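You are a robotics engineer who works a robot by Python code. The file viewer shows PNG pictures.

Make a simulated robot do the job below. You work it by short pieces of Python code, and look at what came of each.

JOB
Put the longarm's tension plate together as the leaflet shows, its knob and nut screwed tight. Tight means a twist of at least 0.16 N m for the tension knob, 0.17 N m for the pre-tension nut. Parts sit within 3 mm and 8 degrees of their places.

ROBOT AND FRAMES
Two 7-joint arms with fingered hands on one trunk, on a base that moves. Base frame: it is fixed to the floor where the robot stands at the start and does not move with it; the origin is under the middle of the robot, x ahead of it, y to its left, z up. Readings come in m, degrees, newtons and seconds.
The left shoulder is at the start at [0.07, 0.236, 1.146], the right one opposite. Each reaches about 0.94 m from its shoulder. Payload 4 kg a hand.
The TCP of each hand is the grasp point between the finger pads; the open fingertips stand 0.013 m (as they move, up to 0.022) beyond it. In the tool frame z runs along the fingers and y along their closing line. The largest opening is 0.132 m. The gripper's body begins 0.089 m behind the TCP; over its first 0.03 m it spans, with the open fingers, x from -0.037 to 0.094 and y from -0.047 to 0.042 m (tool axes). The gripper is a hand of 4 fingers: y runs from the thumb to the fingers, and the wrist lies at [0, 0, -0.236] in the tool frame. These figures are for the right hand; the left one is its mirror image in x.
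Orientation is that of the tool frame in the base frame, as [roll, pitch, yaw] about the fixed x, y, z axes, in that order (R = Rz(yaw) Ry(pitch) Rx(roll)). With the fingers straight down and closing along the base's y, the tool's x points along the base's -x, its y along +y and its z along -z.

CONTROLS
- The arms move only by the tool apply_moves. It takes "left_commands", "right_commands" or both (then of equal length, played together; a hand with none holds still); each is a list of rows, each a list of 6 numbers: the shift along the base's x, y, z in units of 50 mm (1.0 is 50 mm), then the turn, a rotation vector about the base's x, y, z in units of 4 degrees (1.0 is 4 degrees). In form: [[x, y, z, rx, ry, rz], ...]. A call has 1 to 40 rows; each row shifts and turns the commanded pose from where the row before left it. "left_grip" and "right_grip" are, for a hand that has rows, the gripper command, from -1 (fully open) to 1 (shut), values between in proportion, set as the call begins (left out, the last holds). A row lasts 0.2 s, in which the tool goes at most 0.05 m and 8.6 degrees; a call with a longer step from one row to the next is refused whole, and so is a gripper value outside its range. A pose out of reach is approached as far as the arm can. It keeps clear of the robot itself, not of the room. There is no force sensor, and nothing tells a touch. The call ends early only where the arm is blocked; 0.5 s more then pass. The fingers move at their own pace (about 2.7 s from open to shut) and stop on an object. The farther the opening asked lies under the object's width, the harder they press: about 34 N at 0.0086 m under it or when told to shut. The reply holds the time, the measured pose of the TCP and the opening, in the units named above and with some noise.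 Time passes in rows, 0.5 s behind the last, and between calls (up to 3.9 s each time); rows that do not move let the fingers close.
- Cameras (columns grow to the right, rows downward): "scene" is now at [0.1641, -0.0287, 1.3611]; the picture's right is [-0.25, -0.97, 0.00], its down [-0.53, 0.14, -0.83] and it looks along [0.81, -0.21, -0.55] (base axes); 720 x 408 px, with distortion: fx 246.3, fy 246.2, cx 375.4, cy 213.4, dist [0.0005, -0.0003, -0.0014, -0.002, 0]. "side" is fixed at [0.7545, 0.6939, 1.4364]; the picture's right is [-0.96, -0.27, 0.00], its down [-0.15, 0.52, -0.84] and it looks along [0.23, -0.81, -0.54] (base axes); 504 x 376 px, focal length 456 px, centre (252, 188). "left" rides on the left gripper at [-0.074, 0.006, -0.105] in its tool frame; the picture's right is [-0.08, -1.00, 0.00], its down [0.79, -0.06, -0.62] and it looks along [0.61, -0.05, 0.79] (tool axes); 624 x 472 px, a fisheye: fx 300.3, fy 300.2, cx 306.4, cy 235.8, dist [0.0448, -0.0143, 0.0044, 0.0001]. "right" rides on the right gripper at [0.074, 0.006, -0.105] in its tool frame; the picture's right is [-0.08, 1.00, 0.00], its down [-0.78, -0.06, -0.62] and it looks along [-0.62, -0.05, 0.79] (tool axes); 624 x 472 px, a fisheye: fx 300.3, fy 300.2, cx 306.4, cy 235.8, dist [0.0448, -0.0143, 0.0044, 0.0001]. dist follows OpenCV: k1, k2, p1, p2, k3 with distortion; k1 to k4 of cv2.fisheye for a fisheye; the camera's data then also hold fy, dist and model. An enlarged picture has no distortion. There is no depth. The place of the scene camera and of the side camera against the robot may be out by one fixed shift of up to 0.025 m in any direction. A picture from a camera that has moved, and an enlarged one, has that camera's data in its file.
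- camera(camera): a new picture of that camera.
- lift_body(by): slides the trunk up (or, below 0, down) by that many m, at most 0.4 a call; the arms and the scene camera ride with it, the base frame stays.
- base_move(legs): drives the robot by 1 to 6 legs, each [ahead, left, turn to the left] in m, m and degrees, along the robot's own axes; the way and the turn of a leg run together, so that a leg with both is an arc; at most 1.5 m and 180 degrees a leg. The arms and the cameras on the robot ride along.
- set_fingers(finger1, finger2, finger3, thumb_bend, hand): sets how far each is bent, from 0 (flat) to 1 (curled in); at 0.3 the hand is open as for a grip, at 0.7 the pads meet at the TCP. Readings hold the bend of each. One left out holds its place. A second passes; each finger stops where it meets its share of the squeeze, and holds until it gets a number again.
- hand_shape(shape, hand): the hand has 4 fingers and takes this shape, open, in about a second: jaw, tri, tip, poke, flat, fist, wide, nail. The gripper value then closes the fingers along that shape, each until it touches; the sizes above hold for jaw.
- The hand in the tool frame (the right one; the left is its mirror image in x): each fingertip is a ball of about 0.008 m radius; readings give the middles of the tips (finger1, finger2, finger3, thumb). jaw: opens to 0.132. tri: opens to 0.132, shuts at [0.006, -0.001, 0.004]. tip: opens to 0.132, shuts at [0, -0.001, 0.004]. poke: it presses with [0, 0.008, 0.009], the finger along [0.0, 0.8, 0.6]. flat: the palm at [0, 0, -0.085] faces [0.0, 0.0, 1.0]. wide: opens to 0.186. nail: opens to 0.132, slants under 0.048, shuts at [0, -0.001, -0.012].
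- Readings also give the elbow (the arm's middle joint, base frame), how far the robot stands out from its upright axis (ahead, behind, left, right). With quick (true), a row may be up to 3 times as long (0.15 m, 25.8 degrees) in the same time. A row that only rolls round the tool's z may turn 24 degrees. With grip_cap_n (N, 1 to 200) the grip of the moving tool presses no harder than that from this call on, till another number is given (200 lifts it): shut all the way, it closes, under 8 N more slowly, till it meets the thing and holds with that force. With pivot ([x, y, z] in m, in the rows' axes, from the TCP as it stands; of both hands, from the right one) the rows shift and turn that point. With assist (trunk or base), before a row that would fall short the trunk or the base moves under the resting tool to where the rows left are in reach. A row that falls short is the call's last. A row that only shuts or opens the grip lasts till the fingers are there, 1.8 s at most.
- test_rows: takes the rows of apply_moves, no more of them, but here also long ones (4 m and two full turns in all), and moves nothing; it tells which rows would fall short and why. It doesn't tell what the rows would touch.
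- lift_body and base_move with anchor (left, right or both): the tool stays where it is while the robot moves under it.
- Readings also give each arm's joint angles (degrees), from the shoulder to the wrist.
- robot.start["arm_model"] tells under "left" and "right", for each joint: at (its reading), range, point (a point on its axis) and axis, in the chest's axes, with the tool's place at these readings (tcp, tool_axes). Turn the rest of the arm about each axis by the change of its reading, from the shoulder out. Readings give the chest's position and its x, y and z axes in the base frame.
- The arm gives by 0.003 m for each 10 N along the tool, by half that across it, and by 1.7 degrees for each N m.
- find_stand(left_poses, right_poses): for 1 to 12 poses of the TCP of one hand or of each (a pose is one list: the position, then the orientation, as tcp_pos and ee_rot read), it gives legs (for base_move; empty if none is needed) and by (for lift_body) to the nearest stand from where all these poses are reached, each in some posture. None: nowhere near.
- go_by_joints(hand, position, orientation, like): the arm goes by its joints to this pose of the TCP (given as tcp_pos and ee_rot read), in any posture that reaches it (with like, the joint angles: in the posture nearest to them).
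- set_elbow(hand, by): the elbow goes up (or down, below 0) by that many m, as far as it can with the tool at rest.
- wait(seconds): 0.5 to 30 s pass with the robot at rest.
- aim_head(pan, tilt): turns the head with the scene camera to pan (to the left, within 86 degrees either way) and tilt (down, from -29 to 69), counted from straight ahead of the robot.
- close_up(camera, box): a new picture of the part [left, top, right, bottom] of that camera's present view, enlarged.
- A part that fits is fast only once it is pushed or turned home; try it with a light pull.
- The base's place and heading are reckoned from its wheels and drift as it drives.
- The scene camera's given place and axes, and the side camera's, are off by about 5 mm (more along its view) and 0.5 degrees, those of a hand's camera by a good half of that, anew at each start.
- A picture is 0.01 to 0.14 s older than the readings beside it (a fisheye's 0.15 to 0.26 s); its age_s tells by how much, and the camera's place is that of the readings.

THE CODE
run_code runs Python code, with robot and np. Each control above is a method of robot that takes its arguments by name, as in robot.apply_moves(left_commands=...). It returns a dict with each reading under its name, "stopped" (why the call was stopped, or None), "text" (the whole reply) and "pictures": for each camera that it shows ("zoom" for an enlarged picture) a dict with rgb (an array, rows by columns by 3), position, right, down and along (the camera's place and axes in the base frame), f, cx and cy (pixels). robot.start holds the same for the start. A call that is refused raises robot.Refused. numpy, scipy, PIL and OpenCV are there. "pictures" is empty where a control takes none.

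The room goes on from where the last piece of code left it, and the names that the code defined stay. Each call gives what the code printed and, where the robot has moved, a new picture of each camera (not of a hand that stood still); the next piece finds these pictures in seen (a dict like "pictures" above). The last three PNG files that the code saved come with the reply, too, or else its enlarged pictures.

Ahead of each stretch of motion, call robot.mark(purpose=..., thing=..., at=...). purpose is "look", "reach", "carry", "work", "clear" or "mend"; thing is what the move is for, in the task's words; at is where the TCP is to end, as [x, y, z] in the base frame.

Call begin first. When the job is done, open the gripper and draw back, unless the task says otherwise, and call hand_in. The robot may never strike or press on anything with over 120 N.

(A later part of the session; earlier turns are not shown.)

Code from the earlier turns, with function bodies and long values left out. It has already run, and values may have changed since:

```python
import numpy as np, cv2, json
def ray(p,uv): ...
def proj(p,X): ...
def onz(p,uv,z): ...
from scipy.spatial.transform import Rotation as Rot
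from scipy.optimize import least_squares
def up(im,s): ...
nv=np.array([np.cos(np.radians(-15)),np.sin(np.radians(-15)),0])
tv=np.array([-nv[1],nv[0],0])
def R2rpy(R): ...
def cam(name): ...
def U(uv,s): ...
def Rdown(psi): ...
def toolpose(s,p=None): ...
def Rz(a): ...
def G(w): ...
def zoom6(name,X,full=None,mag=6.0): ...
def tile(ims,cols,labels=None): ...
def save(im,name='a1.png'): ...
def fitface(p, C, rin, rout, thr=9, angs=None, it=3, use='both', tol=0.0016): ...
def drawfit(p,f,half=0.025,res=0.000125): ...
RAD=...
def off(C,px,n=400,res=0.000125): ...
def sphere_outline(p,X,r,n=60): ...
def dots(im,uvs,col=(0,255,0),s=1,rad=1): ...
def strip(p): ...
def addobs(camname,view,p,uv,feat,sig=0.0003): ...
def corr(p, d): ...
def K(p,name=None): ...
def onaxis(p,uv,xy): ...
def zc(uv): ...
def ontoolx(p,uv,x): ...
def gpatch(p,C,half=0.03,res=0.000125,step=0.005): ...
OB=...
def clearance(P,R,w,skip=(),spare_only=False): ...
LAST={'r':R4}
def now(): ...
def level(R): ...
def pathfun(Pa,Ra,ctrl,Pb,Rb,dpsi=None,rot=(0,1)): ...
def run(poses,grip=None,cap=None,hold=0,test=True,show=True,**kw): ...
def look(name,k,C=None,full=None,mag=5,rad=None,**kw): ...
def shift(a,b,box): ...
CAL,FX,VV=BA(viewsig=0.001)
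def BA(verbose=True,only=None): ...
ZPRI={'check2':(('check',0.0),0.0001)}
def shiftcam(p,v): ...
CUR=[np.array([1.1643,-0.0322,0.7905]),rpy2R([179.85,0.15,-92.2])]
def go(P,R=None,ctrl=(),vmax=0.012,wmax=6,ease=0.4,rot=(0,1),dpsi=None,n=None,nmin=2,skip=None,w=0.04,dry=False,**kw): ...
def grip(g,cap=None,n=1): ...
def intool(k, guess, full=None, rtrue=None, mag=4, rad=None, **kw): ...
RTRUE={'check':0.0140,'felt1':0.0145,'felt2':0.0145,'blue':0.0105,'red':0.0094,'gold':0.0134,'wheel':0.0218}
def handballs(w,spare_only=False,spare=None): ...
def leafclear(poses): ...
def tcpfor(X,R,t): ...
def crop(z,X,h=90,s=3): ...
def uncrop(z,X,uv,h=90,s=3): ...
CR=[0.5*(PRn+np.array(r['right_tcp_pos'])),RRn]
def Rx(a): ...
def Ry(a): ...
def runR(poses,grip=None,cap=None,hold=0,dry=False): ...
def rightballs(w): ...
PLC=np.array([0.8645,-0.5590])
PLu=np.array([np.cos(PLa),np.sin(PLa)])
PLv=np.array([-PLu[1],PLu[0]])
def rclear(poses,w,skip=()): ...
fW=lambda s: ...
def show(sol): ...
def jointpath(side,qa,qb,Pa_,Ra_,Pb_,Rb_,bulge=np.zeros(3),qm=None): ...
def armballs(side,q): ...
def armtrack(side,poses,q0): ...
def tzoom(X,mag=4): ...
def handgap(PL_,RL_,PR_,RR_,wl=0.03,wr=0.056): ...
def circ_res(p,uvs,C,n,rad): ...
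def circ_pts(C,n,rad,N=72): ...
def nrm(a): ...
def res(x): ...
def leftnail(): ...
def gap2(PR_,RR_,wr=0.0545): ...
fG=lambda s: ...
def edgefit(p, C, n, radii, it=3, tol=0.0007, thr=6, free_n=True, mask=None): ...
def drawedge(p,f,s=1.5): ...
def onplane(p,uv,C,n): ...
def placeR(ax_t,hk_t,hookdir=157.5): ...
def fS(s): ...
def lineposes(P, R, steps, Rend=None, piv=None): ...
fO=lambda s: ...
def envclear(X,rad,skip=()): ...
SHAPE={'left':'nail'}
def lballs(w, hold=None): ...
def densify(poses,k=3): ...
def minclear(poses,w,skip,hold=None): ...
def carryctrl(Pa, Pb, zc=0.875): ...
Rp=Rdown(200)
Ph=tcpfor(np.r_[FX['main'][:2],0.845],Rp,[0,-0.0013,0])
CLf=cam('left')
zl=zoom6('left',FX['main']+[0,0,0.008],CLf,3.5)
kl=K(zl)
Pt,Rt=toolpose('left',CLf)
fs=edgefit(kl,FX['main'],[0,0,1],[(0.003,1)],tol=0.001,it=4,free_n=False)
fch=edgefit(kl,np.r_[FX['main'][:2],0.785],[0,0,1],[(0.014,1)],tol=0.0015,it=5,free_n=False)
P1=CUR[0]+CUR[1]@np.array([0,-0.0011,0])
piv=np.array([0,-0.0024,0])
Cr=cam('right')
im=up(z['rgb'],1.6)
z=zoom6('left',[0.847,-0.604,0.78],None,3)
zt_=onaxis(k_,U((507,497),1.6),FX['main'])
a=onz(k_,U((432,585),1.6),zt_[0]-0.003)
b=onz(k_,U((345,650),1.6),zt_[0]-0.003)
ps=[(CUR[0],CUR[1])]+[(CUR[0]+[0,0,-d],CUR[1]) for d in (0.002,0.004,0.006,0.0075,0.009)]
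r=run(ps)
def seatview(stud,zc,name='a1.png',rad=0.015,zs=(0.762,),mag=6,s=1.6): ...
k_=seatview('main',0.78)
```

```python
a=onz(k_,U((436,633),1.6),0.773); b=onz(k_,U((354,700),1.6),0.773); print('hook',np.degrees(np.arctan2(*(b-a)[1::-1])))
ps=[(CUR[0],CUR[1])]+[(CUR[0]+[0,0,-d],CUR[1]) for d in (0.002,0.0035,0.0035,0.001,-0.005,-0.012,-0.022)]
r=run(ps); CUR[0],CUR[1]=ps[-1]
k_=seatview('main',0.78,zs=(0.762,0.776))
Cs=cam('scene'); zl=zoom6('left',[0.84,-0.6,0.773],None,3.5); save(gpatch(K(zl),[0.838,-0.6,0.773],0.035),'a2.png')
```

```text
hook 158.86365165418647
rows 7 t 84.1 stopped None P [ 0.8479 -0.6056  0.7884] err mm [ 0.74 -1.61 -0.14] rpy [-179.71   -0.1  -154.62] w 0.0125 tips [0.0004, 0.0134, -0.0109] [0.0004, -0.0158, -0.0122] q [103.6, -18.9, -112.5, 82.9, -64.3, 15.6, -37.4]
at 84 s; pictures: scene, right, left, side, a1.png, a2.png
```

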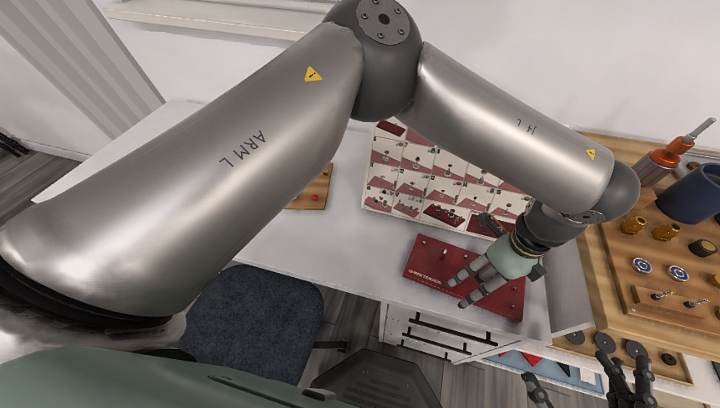

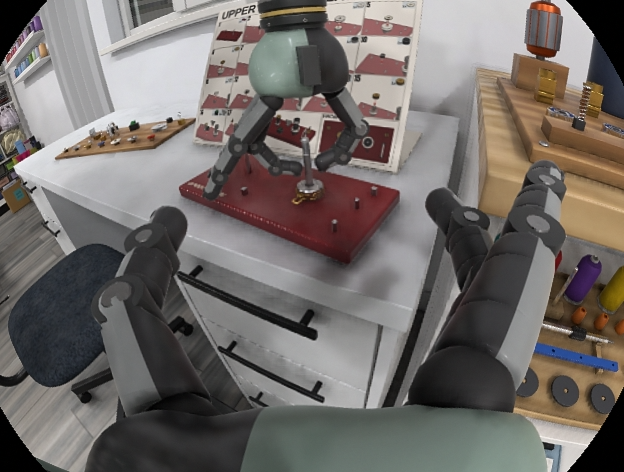

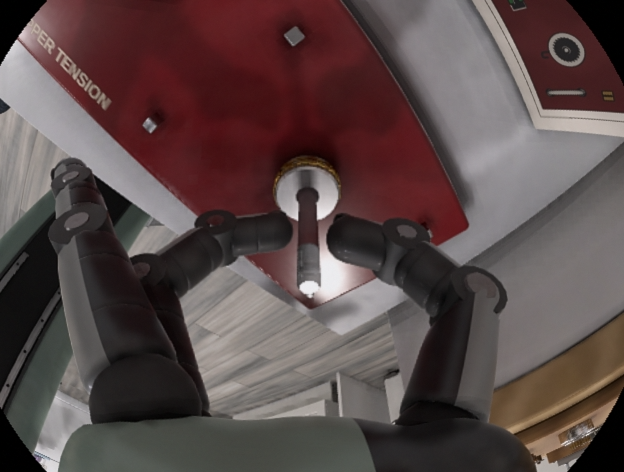

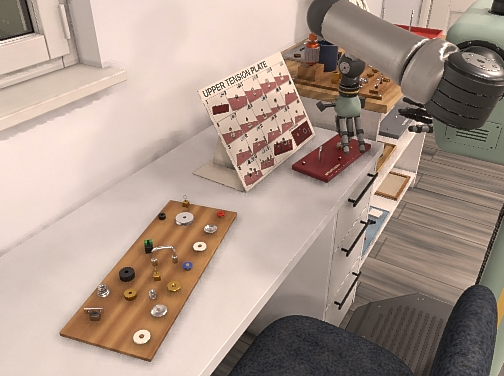

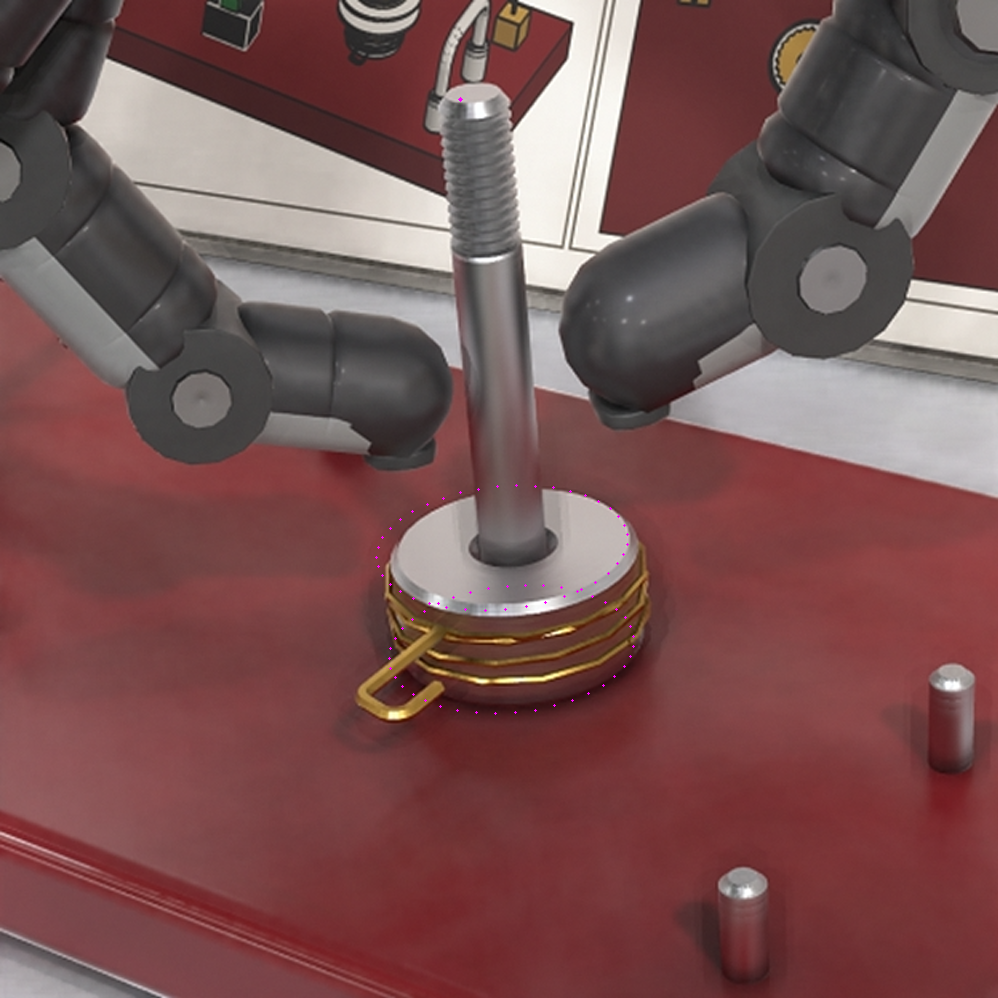

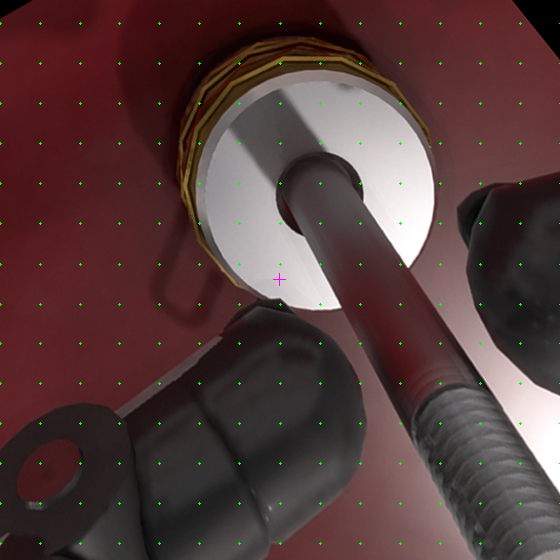

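```python
Cr=cam('right'); CLf=cam('left'); Cs=cam('scene')
zr=zoom6('right',[0.847,-0.604,0.78],Cr,6); zrp=zoom6('right',[0.885,-0.52,0.775],Cr,6); zs=zoom6('scene',[0.9,-0.5,0.77],Cs,6)
zl=zoom6('left',[0.847,-0.604,0.80],CLf,3); zl2=zoom6('left',FX['pegB'],CLf,6); zl3=zoom6('left',FX['pegF'],CLf,6)
def marks(z,names,s=1.6):
    im=up(z['rgb'],s); dots(im,[proj(K(z),FX[k]) for k in names],s=s,col=(255,0,255),rad=2); return im
save(tile([marks(zrp,['pre','pegL','pegB','pegF']),marks(zl,['main'])],2),'a1.png')
save(tile([marks(zl2,['pegB'],1),marks(zl3,['pegF'],1),marks(zs,['pre','pegL'],1)],3),'a2.png')
print(Cr['position'],LAST['r']['right_tcp_pos'])
```

```text
[ 0.5668 -0.6804  0.9347] [0.6669, -0.6485, 0.8609]
at 84 s; pictures: a1.png
```

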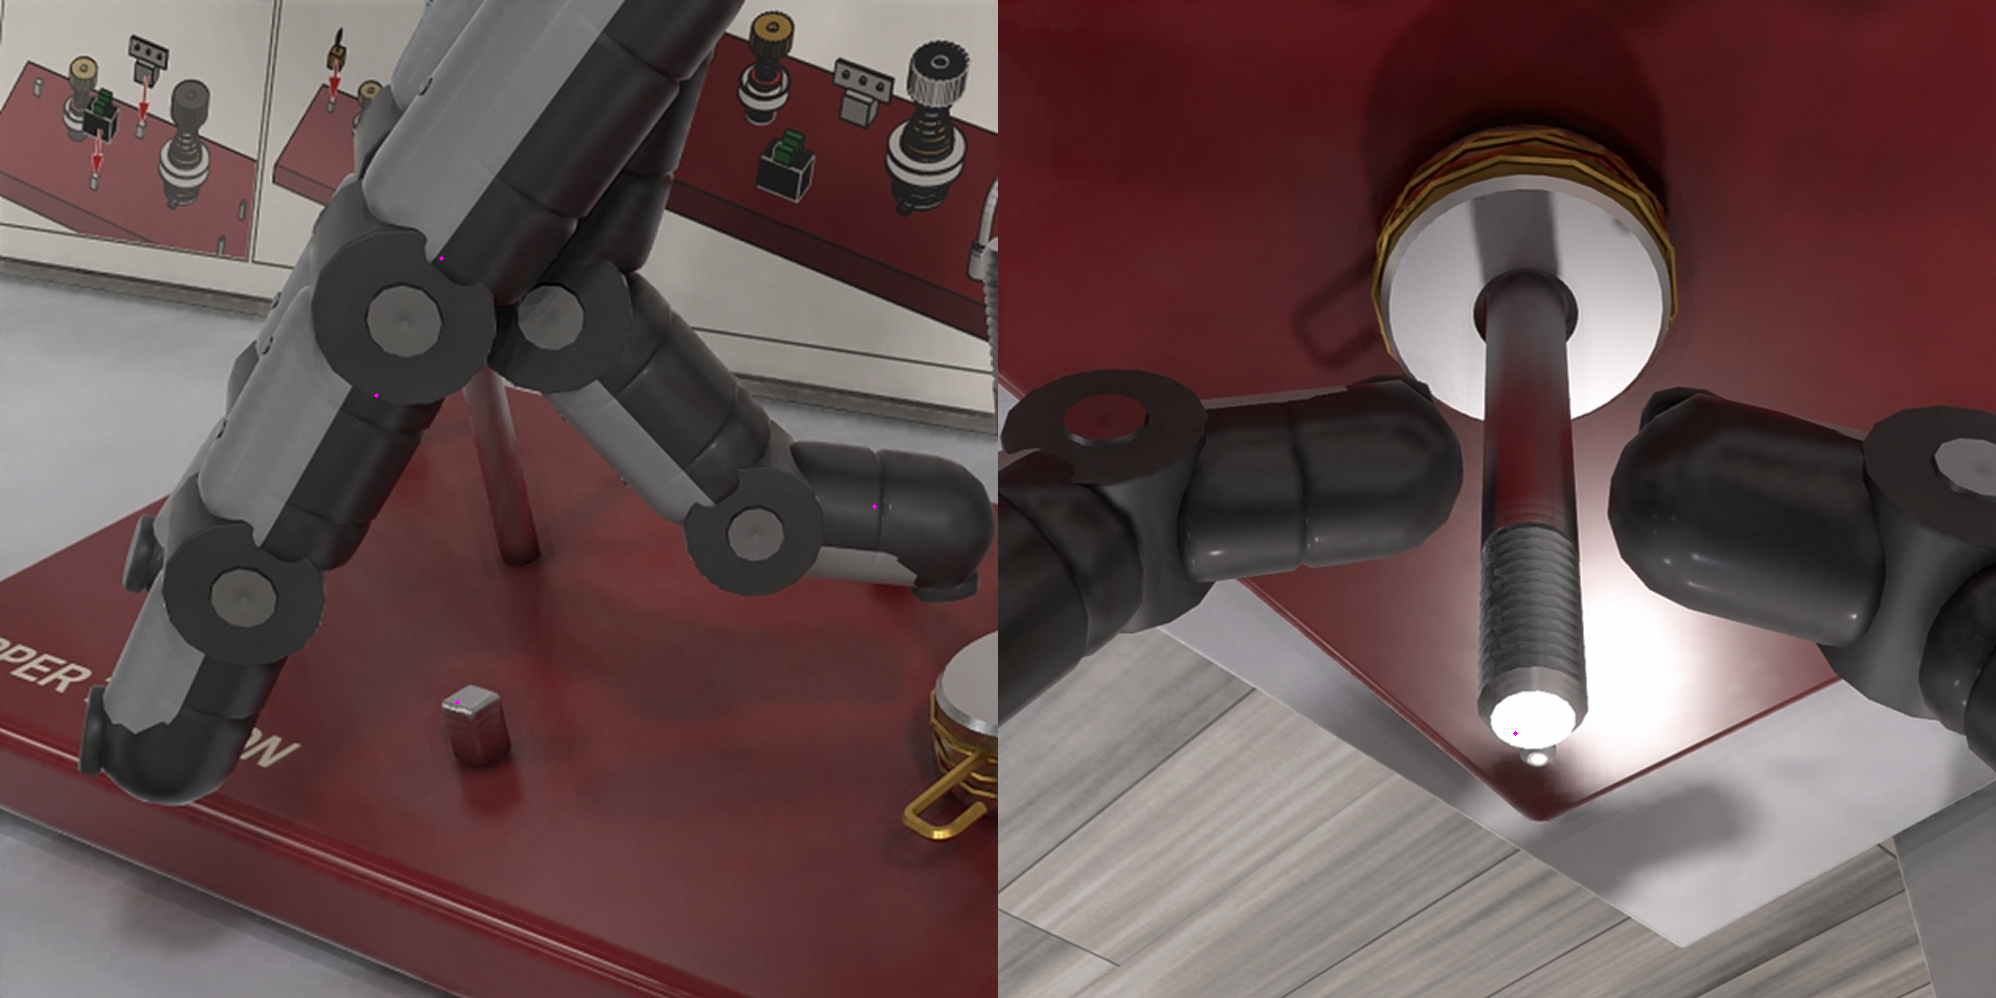

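```python
def anchor(obs,st=0.001,sr=0.002,verbose=True):
    # obs: (corrected camera dict, uv, world point, sigma) -> pose shift v of that view
    def res(v):
        out=[v[:3]/st,v[3:]/sr]
        for p,uv,X,s in obs:
            o,d=ray(shiftcam(p,v),uv); w=np.array(X)-o; out.append((w-d*(w@d))/s)
        return np.concatenate(out)
    s=least_squares(res,np.zeros(6),x_scale=1e-3,loss='soft_l1',f_scale=2)
    if verbose: print('anchor',(s.x[:3]*1e3).round(2),np.degrees(s.x[3:]).round(2),'res',np.linalg.norm(res(s.x)[6:].reshape(-1,3),axis=1).round(1))
    return s.x
robs=[(zr,U((476,96),1.6),'main'),(zr,U((951,672),1.6),'h1'),(zr,U((743,878),1.6),'h2'),(zrp,U((471,697),1.6),'pegF')]
fch=edgefit(K(zl),np.r_[FX['main'][:2],0.776]+[0.0005,-0.0015,0],[0,0,1],[(0.014,1)],tol=0.0015,it=5,free_n=False); print(fch['C'],fch['inl'])
fst=edgefit(K(zl),onz(K(zl),U((534,719),1.6),0.83),[0,0,1],[(0.003,1)],tol=0.0006,it=4,free_n=False); print(fst['C'],fst['inl'])
frc=edgefit(K(zr),np.r_[FX['main'][:2],0.776]+[0.0003,-0.0015,0],[0,0,1],[(0.014,1)],tol=0.001,it=5,free_n=False); print(frc['C'],frc['inl'])
for z,uv,k in robs: addobs('right','R11',z,uv,k,0.0002)
addobs('right','R11',zr,proj(K(zr),frc['C']),'checkseat',0.0002); addobs('left','L11',zl,proj(K(zl),fch['C']),'checkseat',0.00015); FX['checkseat']=np.r_[FX['main'][:2],0.776]
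addobs('left','L11',zl,proj(K(zl),fst['C']),'main',0.0001); addobs('left','L11',zl,U((538,759),1.6),'h2',0.0003)
save(tile([marks(zl2,['pegB'],1),marks(zl3,['pegF'],1)],2),'b1.png'); save(marks(zs,['pre','pegL'],1.5),'b2.png')
```

```text
[ 0.8498 -0.6042  0.7755] 0.9625
[ 0.8497 -0.6042  0.8304] 1.0
[ 0.8502 -0.6048  0.7747] 0.9382716049382716
at 84 s; pictures: b1.png, b2.png
```

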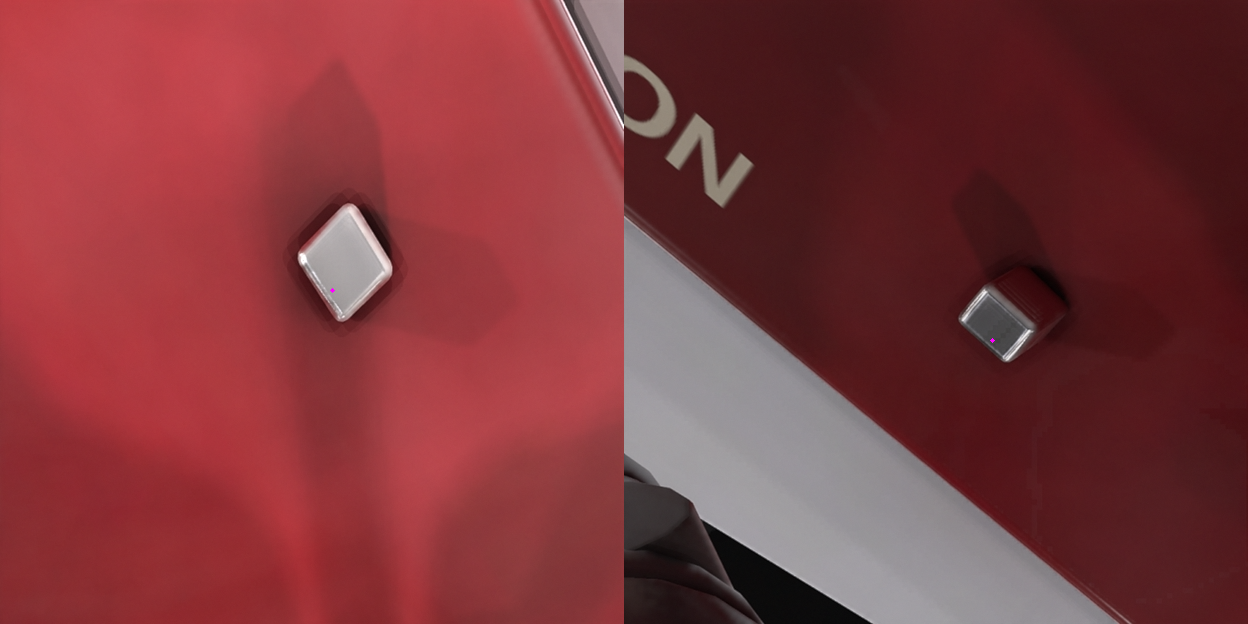

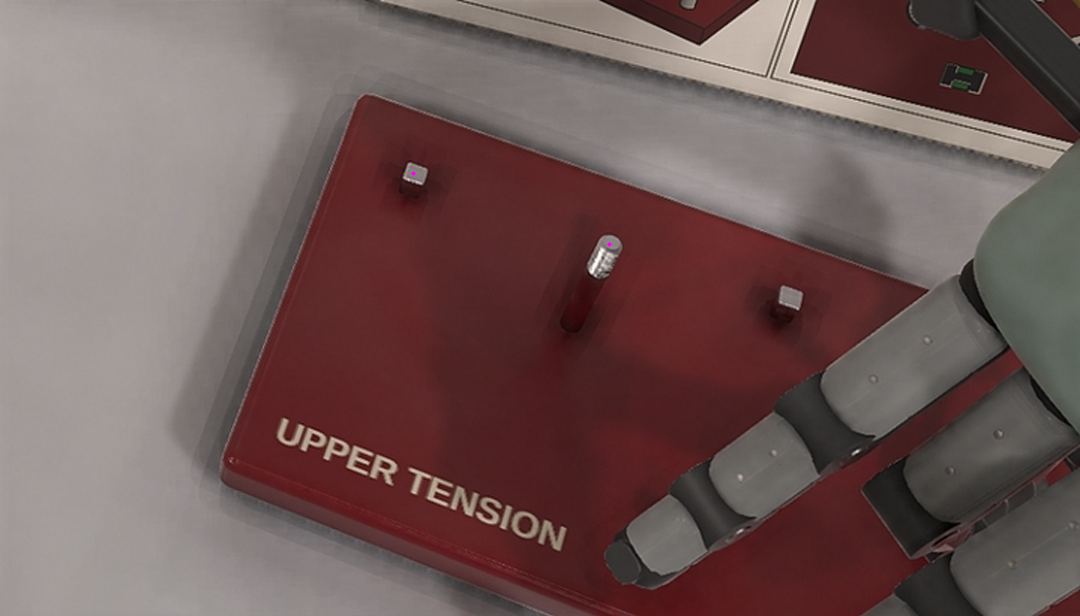

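```python
addobs('left','L11',zl2,(345,262),'pegB',0.00015); addobs('left','L11',zl3,(996-624,325),'pegF',0.00015)
ZPRI['checkseat']=(('pegF',0.006),0.0003)
BA()
Pt,Rt=toolpose('left',shiftcam(CLf,VV['L11'])); print(Pt,R2rpy(Rt),CUR[0])
kr=shiftcam(K(zr),VV['R11']); kl=shiftcam(K(zl),VV['L11'])
im=up(zr['rgb'],2.5); im2=up(zl['rgb'],1.5)
for i,r_ in ((1,0.008),(3,0.009)):
    X=Pt+Rt@np.array(LAST['r']['left_fingertips'][i]); dots(im,sphere_outline(kr,X,r_,48),s=2.5); dots(im2,sphere_outline(kl,X,r_,48),s=1.5)
save(im[300:850,400:1250],'a1.png'); save(im2[280:680,200:800],'a2.png')
```

```text
left [-1.11  1.31  0.81] [-0.08  0.16 -0.02] sd [0.39 0.41 0.69]
right [ 1.5  -0.24 -0.69] [-0.17 -0.26  0.07] sd [0.76 0.92 1.  ]
scene [-1.93 -3.97 13.6 ] [-0.48  0.15  0.02] sd [1.5  1.79 0.96]
side [-2.2   9.83 -0.72] [ 0.26 -0.61 -0.22] sd [3.76 7.59 5.14]
L10 [-0.12 -0.84  0.1 ] [-0.03 -0.    0.03]; L11 [-0.59  0.18 -0.18] [-0.02  0.02 -0.01]; L3 [ 0.15 -0.13 -0.93] [-0.02 -0.08  0.02]; L4 [-0.53  0.62 -0.28] [ 0.03  0.04 -0.04]; L6 [ 0.86 -0.13  1.39] [-0.08 -0.04  0.03]; R11 [-0.67  0.47  0.3 ] [-0.02 -0.01  0.08]; R3 [ 0.61  0.15 -0.41] [ 0.   -0.06 -0.07]; R4 [ 0.29 -0.4   0.28] [-0.   -0.02 -0.03]; S3 [ 0.01  0.   -0.  ] [-0.  0. -0.]; 
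rms 0.00022512497489383137 []
blue [1.0993 0.0314 0.7604] [0.65 0.65 0.9 ]
check [ 1.19   -0.0481  0.7636] [0.64 0.61 0.86]
check2 [ 1.1637 -0.0336  0.7636] [0.65 0.66 0.86]
checkseat [ 0.8489 -0.6042  0.775 ] [0.55 0.48 0.68]
felt1 [1.1038 0.2297 0.76  ] [0.86 0.94 1.16]
felt2 [ 1.0979 -0.0347  0.7606] [0.61 0.6  0.85]
gold [1.1008 0.0975 0.7612] [0.7  0.73 0.96]
h1 [ 0.8282 -0.6585  0.7729] [0.58 0.51 0.7 ]
h2 [ 0.7876 -0.6416  0.7727] [0.6  0.51 0.7 ]
main [ 0.8485 -0.6043  0.8295] [0.52 0.45 0.63]
pegB [ 0.9063 -0.5652  0.7695] [0.52 0.47 0.69]
pegF [ 0.8453 -0.5247  0.7695] [0.51 0.48 0.66]
pegL [ 0.9435 -0.4681  0.7692] [0.52 0.49 0.66]
pegR [ 0.8581 -0.6752  0.7697] [0.61 0.55 0.75]
pre [ 0.9019 -0.5074  0.8081] [0.52 0.49 0.65]
red [ 1.0949 -0.1667  0.7605] [0.57 0.56 0.81]
spacer [ 1.2335 -0.1196  0.762 ] [0.69 0.76 0.99]
wheel [ 1.1756 -0.1269  0.7596] [0.6  0.57 0.81]
[ 0.8472 -0.6054  0.7882] [-179.7056   -0.1258 -154.6269] [ 0.8471 -0.604   0.7885]
at 84 s; pictures: a1.png, a2.png
```

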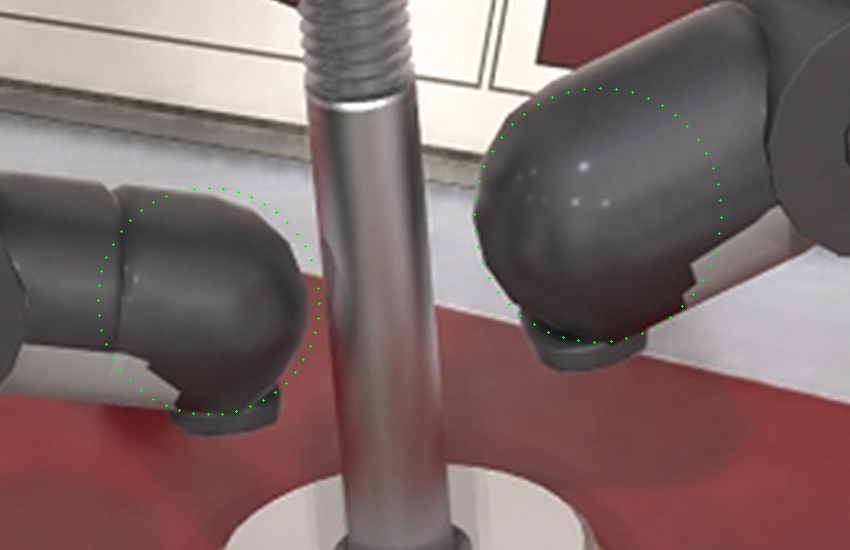

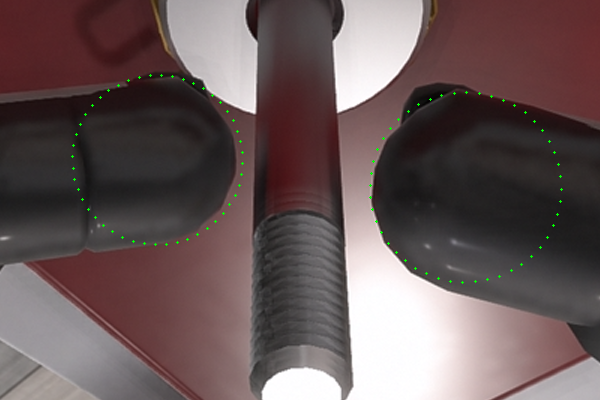

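```python
ZB=0.7497; ZP=0.7615
OB['main']=[(*FX['main'][:2],0.004,0.8295),(*FX['main'][:2],0.016,0.7752),(0.822,-0.595,0.007,0.774)]; OB['pre']=[(*FX['pre'][:2],0.003,0.8081)]
CUR[0]=np.array([0.8472,-0.6047,0.7884])
def Rpinch(psi,roll=-1.8): return Rdown(psi)@Rx(roll)
PINCH=np.array([0,-0.0015,0.0039])   # middle between the two tip balls, tool frame
Rf=Rpinch(268); Ph=tcpfor(FX['felt2']+[0,0,0.020],Rf,PINCH)
robot.mark(purpose='reach',thing='felt washer (step 3)',at=tcpfor(FX['felt2'],Rf,PINCH).tolist())
r=robot.hand_shape(shape='tip',hand='left'); SHAPE['left']='tip'
r=go(Ph,Rf,carryctrl(Ph,CUR[0])[::-1],vmax=0.048,wmax=8,ease=0.34,skip=['felt2','pin_felt2'],w=0.06,grip=G(0.040),rot=(0.15,0.95))
CLf=cam('left'); Pt,Rt=toolpose('left',CLf); ims=[]; ob=[]
for k in ['felt2','blue','wheel','red']:
    f=look('left',k,full=CLf); print(k,((f['C']-FX[k])*1e3).round(2),round(f['rin'],5),round(f['rout'],5),round(f['inl'],2)); ims.append(drawfit(f['kz'],f))
    if f['inl']>0.7: ob.append((f['kz'],f['uv'],FX[k],0.0002)); addobs('left','L12',f['z'],f['uv'],k,0.00015)
    if k=='felt2': ff=f
v=anchor(ob); Pt,Rt=toolpose('left',shiftcam(CLf,v)); print(Pt,CUR[0],r['left_tcp_pos'])
kz=shiftcam(ff['kz'],v); print('felt rout at true height',ff['rout']*(kz['position'][2]-FX['felt2'][2])/(ff['kz']['position'][2]-ff['C'][2]))
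save(tile(ims,4),'a1.png')
```

```text
clear (0.0123, 'pegF')
rows 17 t 89.5 stopped None P [ 1.0956 -0.034   0.7842] err mm [-0.87  0.6  -0.32] rpy [178.28   0.12 -92.13] w 0.0425 tips [0.001, 0.0282, 0.0056] [-0.0003, -0.0299, 0.0033] q [110.9, 59.2, -129.7, 92.0, -69.3, 10.8, -47.1]
felt2 [ 0.58 -1.59  0.  ] 0.00522 0.01447 0.89
blue [ 0.67 -0.89  0.  ] 0.00525 0.01043 0.9
wheel [ 1.21 -2.06  0.  ] 0.00449 0.02212 0.97
red [ 0.54 -1.54  0.  ] 0.00357 0.01013 0.65
anchor [-0.57  0.85 -0.91] [ 0.02  0.   -0.01] res [0.7 0.4 0.2]
[ 1.095  -0.0332  0.7833] [ 1.0965 -0.0346  0.7845] [1.0964, -0.0366, 0.7854]
felt rout at true height 0.014370969414458607
at 90 s; pictures: scene, right, left, side, a1.png
```

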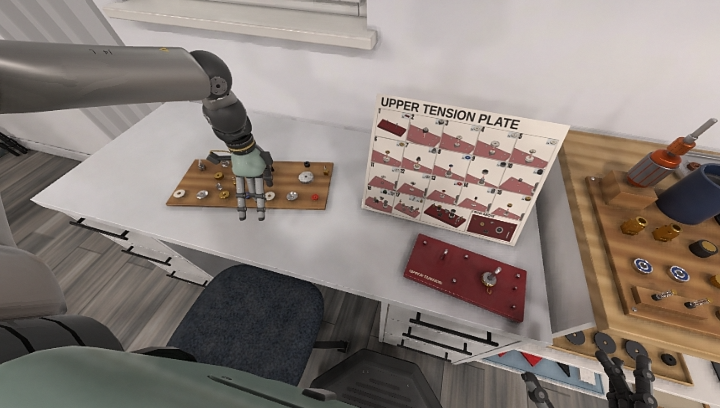

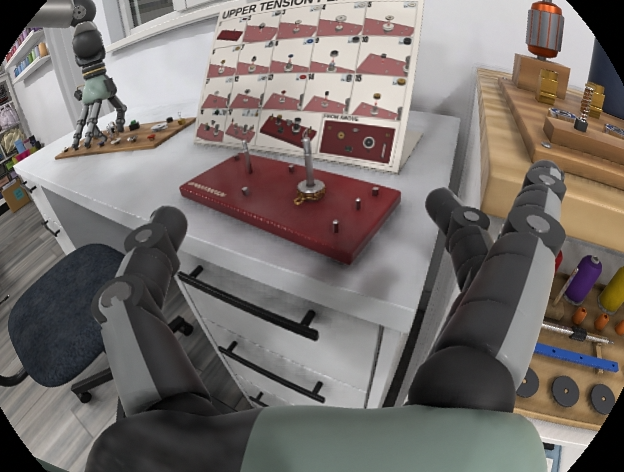

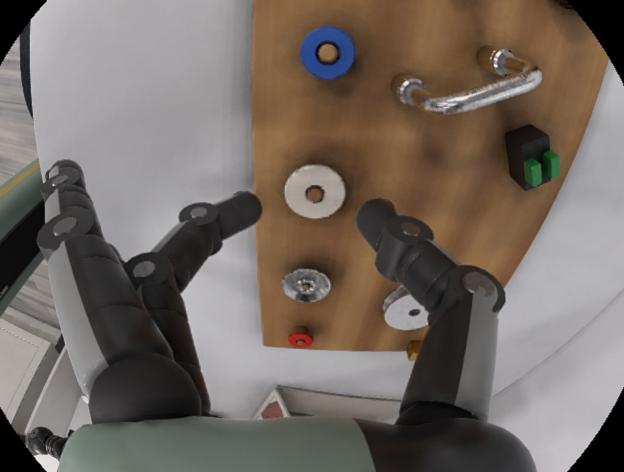

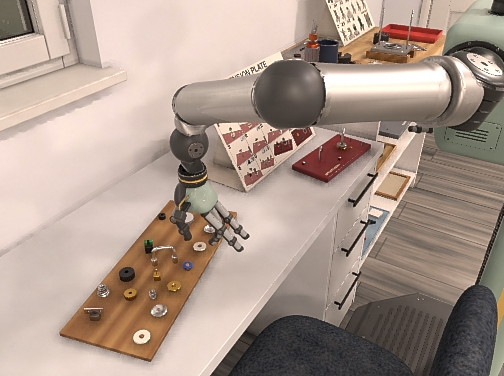

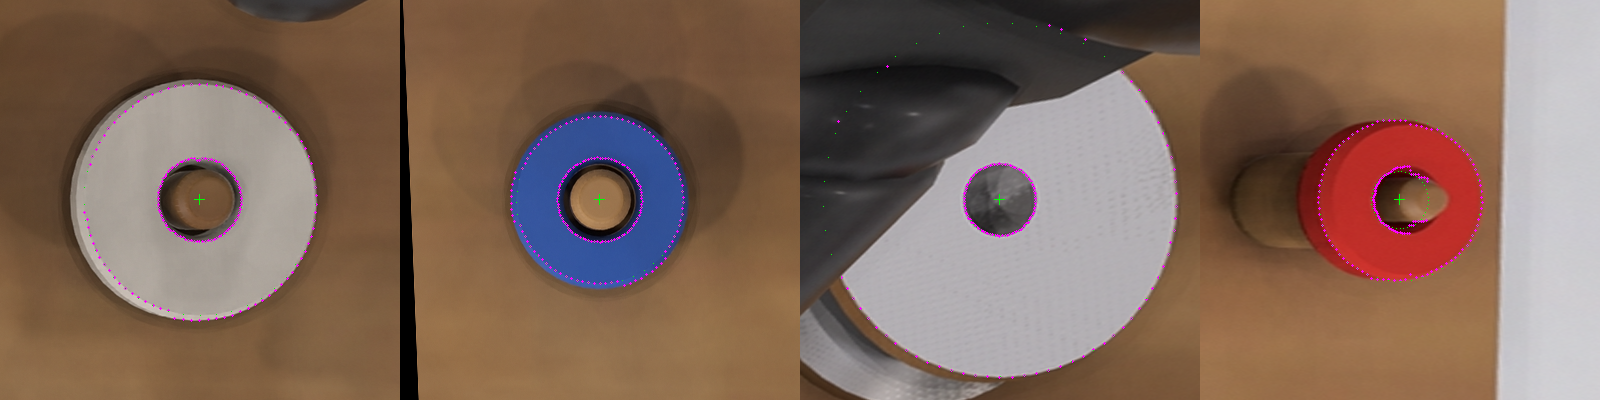

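```python
RTRUE.update(felt1=0.01437,felt2=0.01437); RAD['felt1']=RAD['felt2']=(0.0052,0.01437)
def locate(keys,guess=None,view=None,show=True):
    # anchor the left camera on parts of known place; returns the true tool pose
    full=cam('left'); ob=[]; ims=[]; sh=np.zeros(3)
    for k in keys:
        f=look('left',k,FX[k]+sh,full=full)
        if f['inl']>0.72 and abs(f['rout']/RAD[k][1]-1)<0.035:
            ob.append((f['kz'],f['uv'],FX[k],0.0002)); 
            if not sh.any(): sh=f['C']-FX[k]
            if view: addobs('left',view,f['z'],f['uv'],k,0.00015)
        else: print('poor fit',k,round(f['inl'],2),round(f['rout'],5))
        ims.append(drawfit(f['kz'],f))
    v=anchor(ob); P,R=toolpose('left',shiftcam(full,v))
    if show: save(tile(ims,4),'fit.png')
    print('true',P,'minus CUR mm',((P-CUR[0])*1e3).round(2))
    return P,R,v,full
CUR[0]=Pt.copy()
Pg=tcpfor(FX['felt2']-[0,0,0.0014],Rf,PINCH); print(Pg)
r=go(Pg,ctrl=[Pg+[0,0,0.012]],vmax=0.008,ease=0.45)
P,R,v,full=locate(['felt2','blue','wheel'],show=False)
print('washer top in tool',R.T@(FX['felt2']-P),'ball heights',[(P+R@np.array(r['left_fingertips'][i]))[2].round(4) for i in (1,3)])
z=zoom6('right',FX['felt2'],None,6); save(crop(z,FX['felt2'],90,5),'a1.png')
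```

```text
[ 1.0965 -0.0346  0.7631]
rows 4 t 90.8 stopped None P [ 1.0993 -0.0363  0.7653] err mm [ 2.86 -1.67  2.21] rpy [178.4    0.03 -92.1 ] w 0.0415 tips [-0.0007, 0.0293, 0.0046] [-0.0003, -0.0299, 0.0033] q [105.3, 59.2, -125.7, 90.0, -68.6, 8.6, -48.0]
poor fit wheel 0.93 0.02241
anchor [-1.94  0.49 -1.85] [0.03 0.04 0.  ] res [0.5 0.5]
true [ 1.0973 -0.0358  0.7634] minus CUR mm [ 0.85 -1.12  0.31]
washer top in tool [-0.0011 -0.0006  0.0028] ball heights [np.float64(0.7597), np.float64(0.7593)]
at 91 s; pictures: scene, left, side, a1.png
```

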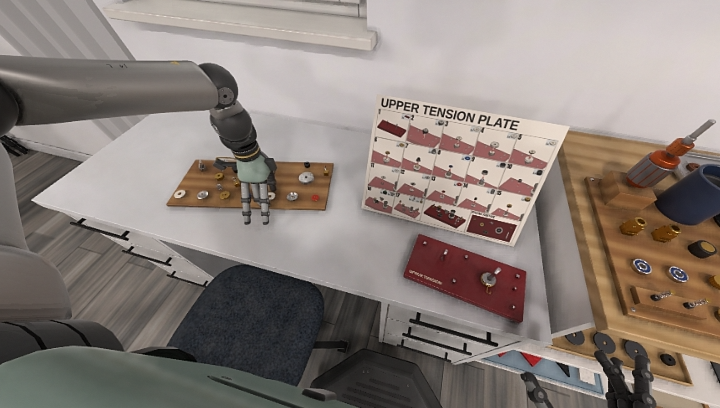

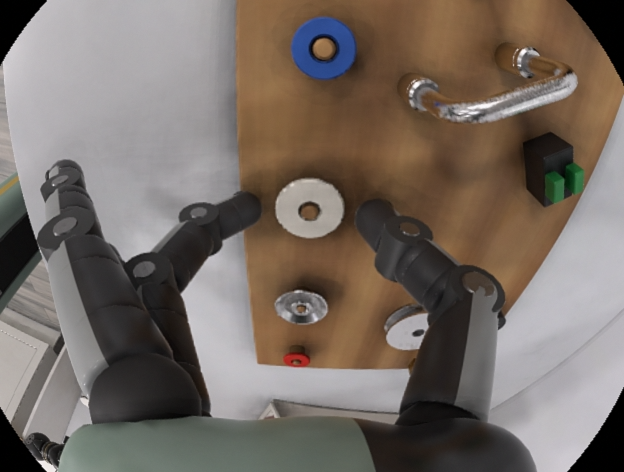

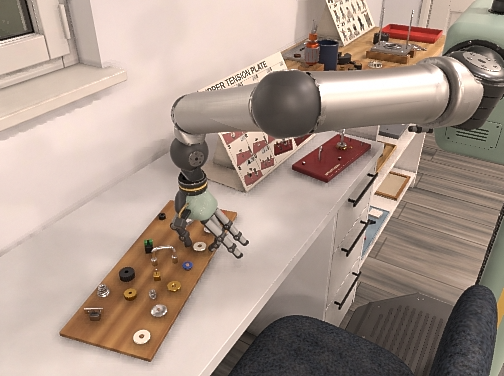

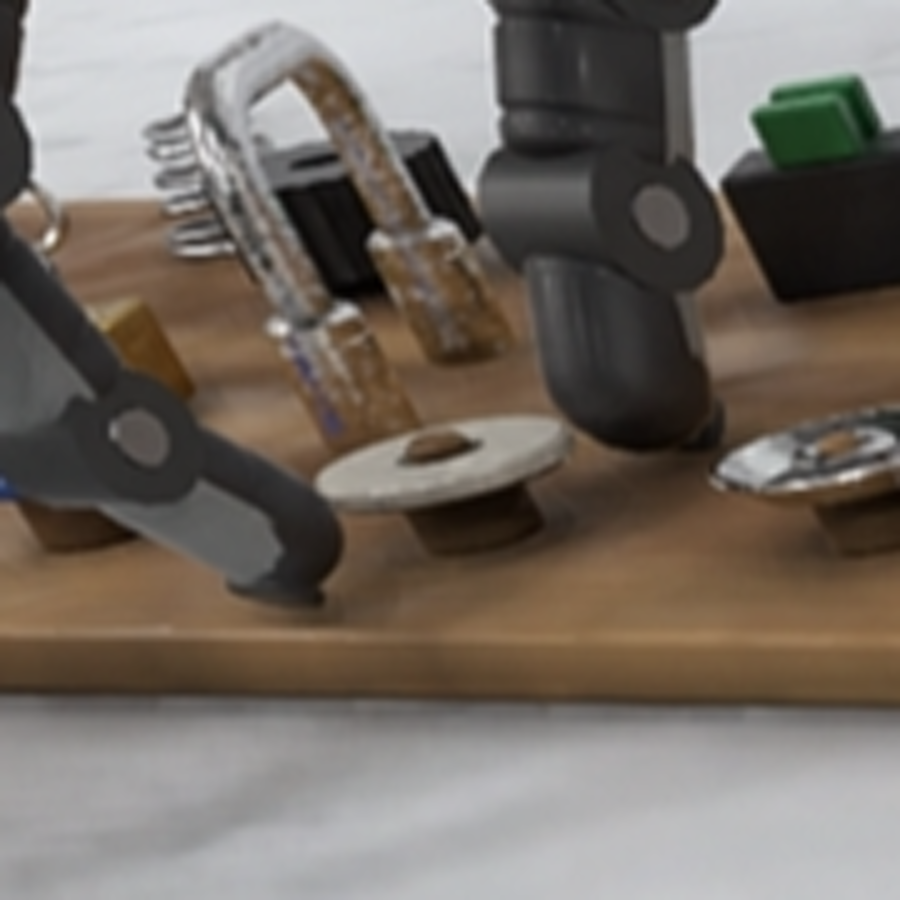

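```python
def inhand(k,guess,n0=None,rad=None,mag=4,name=None,tol=0.0012,full=None,free_n=True,verbose=True):
    full=full or cam('left'); Pt,Rt=toolpose('left',full); X=Pt+Rt@np.array(guess,float)
    z=zoom6('left',X,full,mag); kz=K(z); ri,ro=rad or RAD[k]
    n=np.array([0,0,1.]) if n0 is None else Rt@np.array(n0)
    f0=fitface(kz,X,ri,ro,tol=0.002); X=kz['position']+(f0['C']-kz['position'])*ro/f0['rout'] if f0['inl']>0.6 else X
    f=edgefit(kz,X,n,[(ro,1),(ri,-1)],tol=tol,it=5,free_n=free_n)
    f['t']=Rt.T@(f['C']-Pt); f['nt']=Rt.T@f['n']; f['kz']=kz; f['full']=full; f['P']=Pt; f['R']=Rt
    if verbose: print(k,'in tool',f['t'],'tilt deg (x,y)',np.degrees(f['nt'][:2]).round(1),'world n',np.degrees(f['n'][:2]).round(1),'inl',round(f['inl'],2),f['N'])
    if name: save(drawedge(kz,f,1.4),name)
    return f
ps=[(CUR[0],CUR[1]),(CUR[0]+R@np.array([-0.0011,0.0005,0.0002]),CUR[1])]
r=run(ps,grip=1.0,cap=8,hold=6,show=True); CUR[0]=ps[-1][0]
f1=inhand('felt2',[0,-0.0015,0.0026])
robot.mark(purpose='carry',thing='felt washer (step 3)',at=[0.8485,-0.6043,0.785])
r=go(CUR[0]+[0,0,0.002],hold=5); print(r['left_fingertips'])
f2=inhand('felt2',f1['t'])
save(tile([drawedge(f1['kz'],f1,1.3),drawedge(f2['kz'],f2,1.3)],2),'a1.png')
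z=zoom6('right',FX['felt2'],None,6); save(crop(z,FX['felt2'],90,4),'a2.png')
```

```text
rows 7 t 92.7 stopped None P [ 1.0968 -0.0346  0.7636] err mm [ 0.8  -1.12  0.64] rpy [178.46   0.07 -92.2 ] w 0.0248 tips [0.0, 0.0183, 0.0043] [0.0006, -0.0226, 0.003] q [105.4, 59.5, -125.7, 90.3, -68.7, 8.5, -48.1]
felt2 in tool [ 0.0002 -0.0019  0.003 ] tilt deg (x,y) [-0.4 -0.5] world n [2.  0.2] inl 0.88 154
rows 7 t 94.2 stopped None P [ 1.0967 -0.0345  0.7654] err mm [ 0.63 -1.01  0.43] rpy [178.31   0.07 -92.12] w 0.0248 tips [0.0, 0.0183, 0.0043] [0.0006, -0.0226, 0.003] q [105.5, 59.4, -125.7, 90.2, -68.9, 8.7, -48.1]
[[-0.0234, 0.081, 0.0027], [0.0, 0.0183, 0.0043], [0.0227, 0.0811, 0.0037], [0.0006, -0.0226, 0.003]]
felt2 in tool [ 0.0002 -0.0019  0.0034] tilt deg (x,y) [-0.5 -2.3] world n [4.  0.3] inl 0.84 160
at 94 s; pictures: scene, left, side, a1.png, a2.png
```

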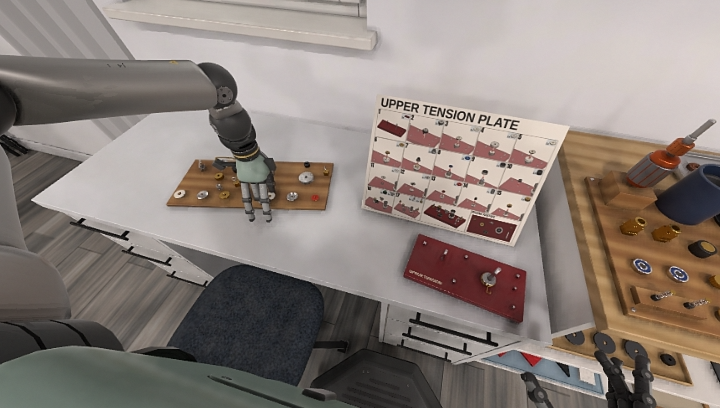

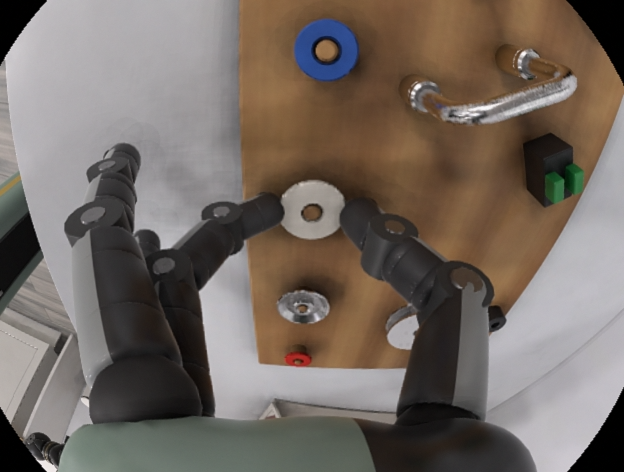

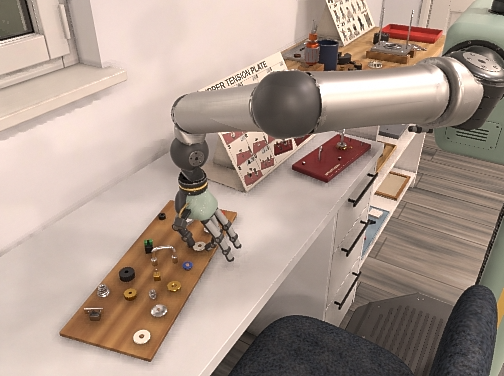

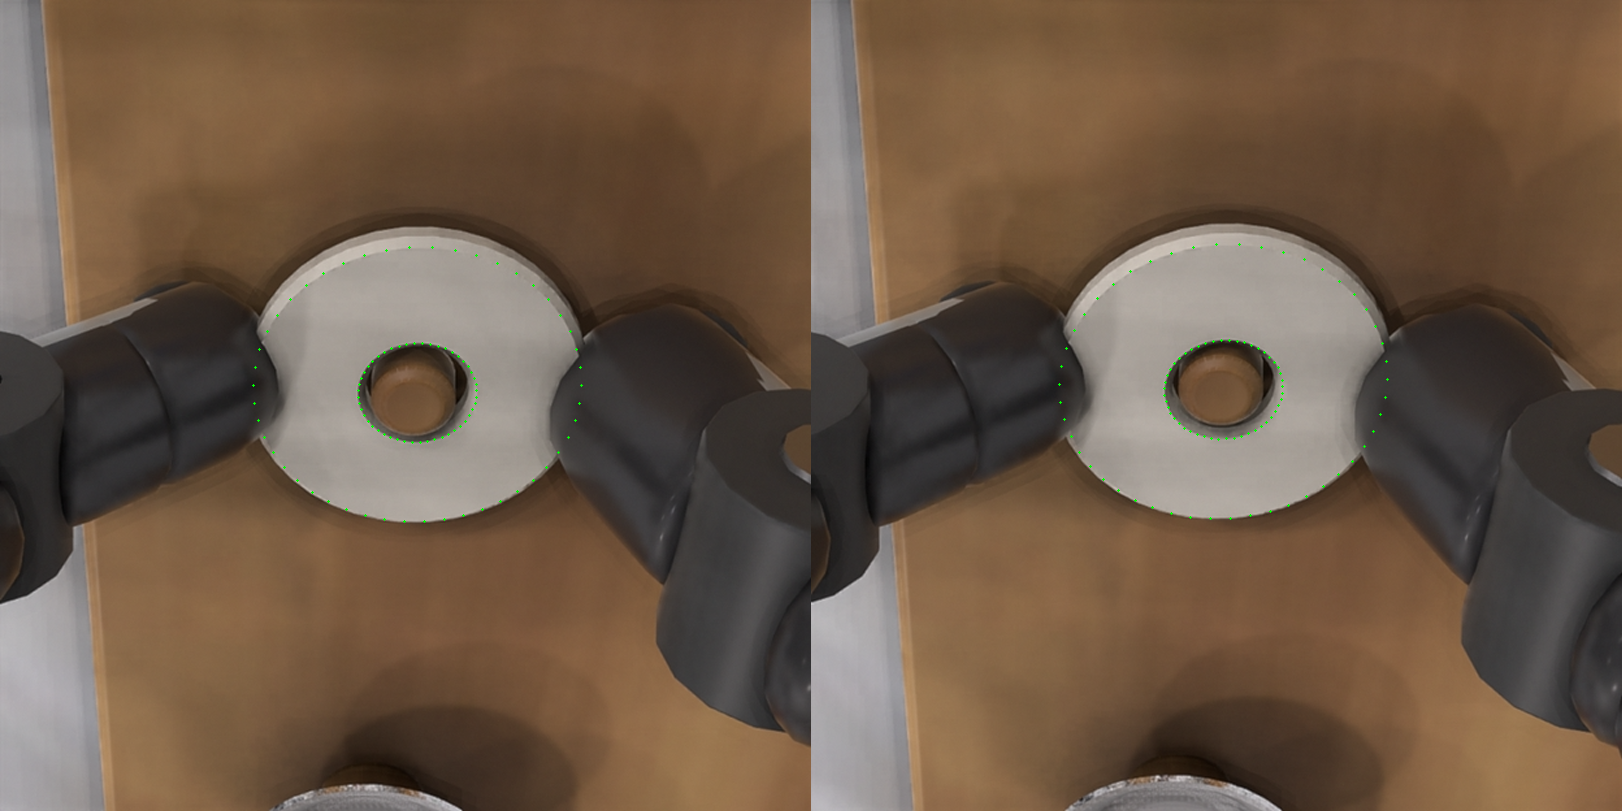

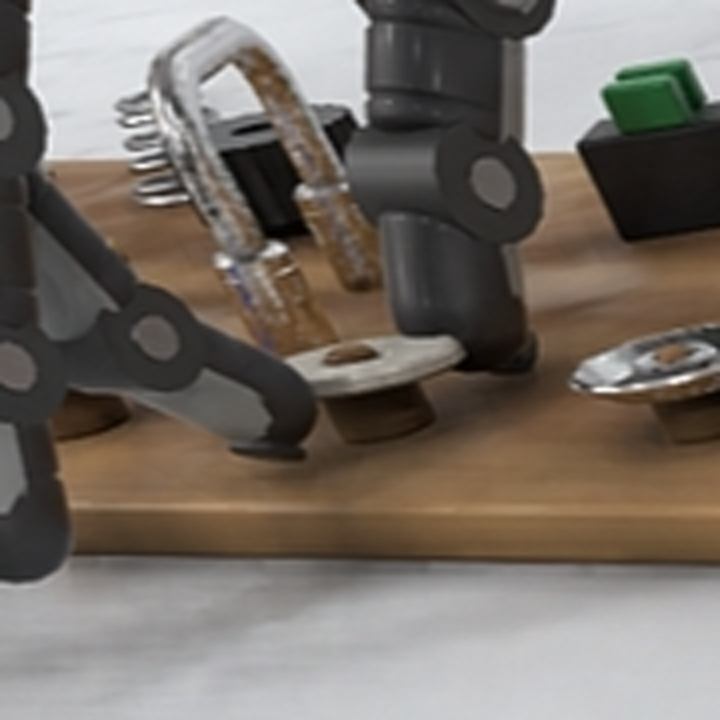

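```python
r=robot.wait(seconds=2); LAST['r']=r; print(r['left_width'],r['left_fingertips'])
f3=inhand('felt2',f2['t'],n0=f2['nt'],name='a1.png')
z=zoom6('right',FX['felt2'],None,6); save(crop(z,FX['felt2'],90,4),'a2.png')
```

```text
0.0248 [[-0.0234, 0.081, 0.0027], [0.0, 0.0183, 0.0043], [0.0227, 0.0811, 0.0037], [0.0006, -0.0226, 0.003]]
felt2 in tool [ 0.0003 -0.002   0.0036] tilt deg (x,y) [-0.7 -2.3] world n [4.  0.5] inl 0.86 160
at 96 s; pictures: scene, side, a1.png, a2.png
```

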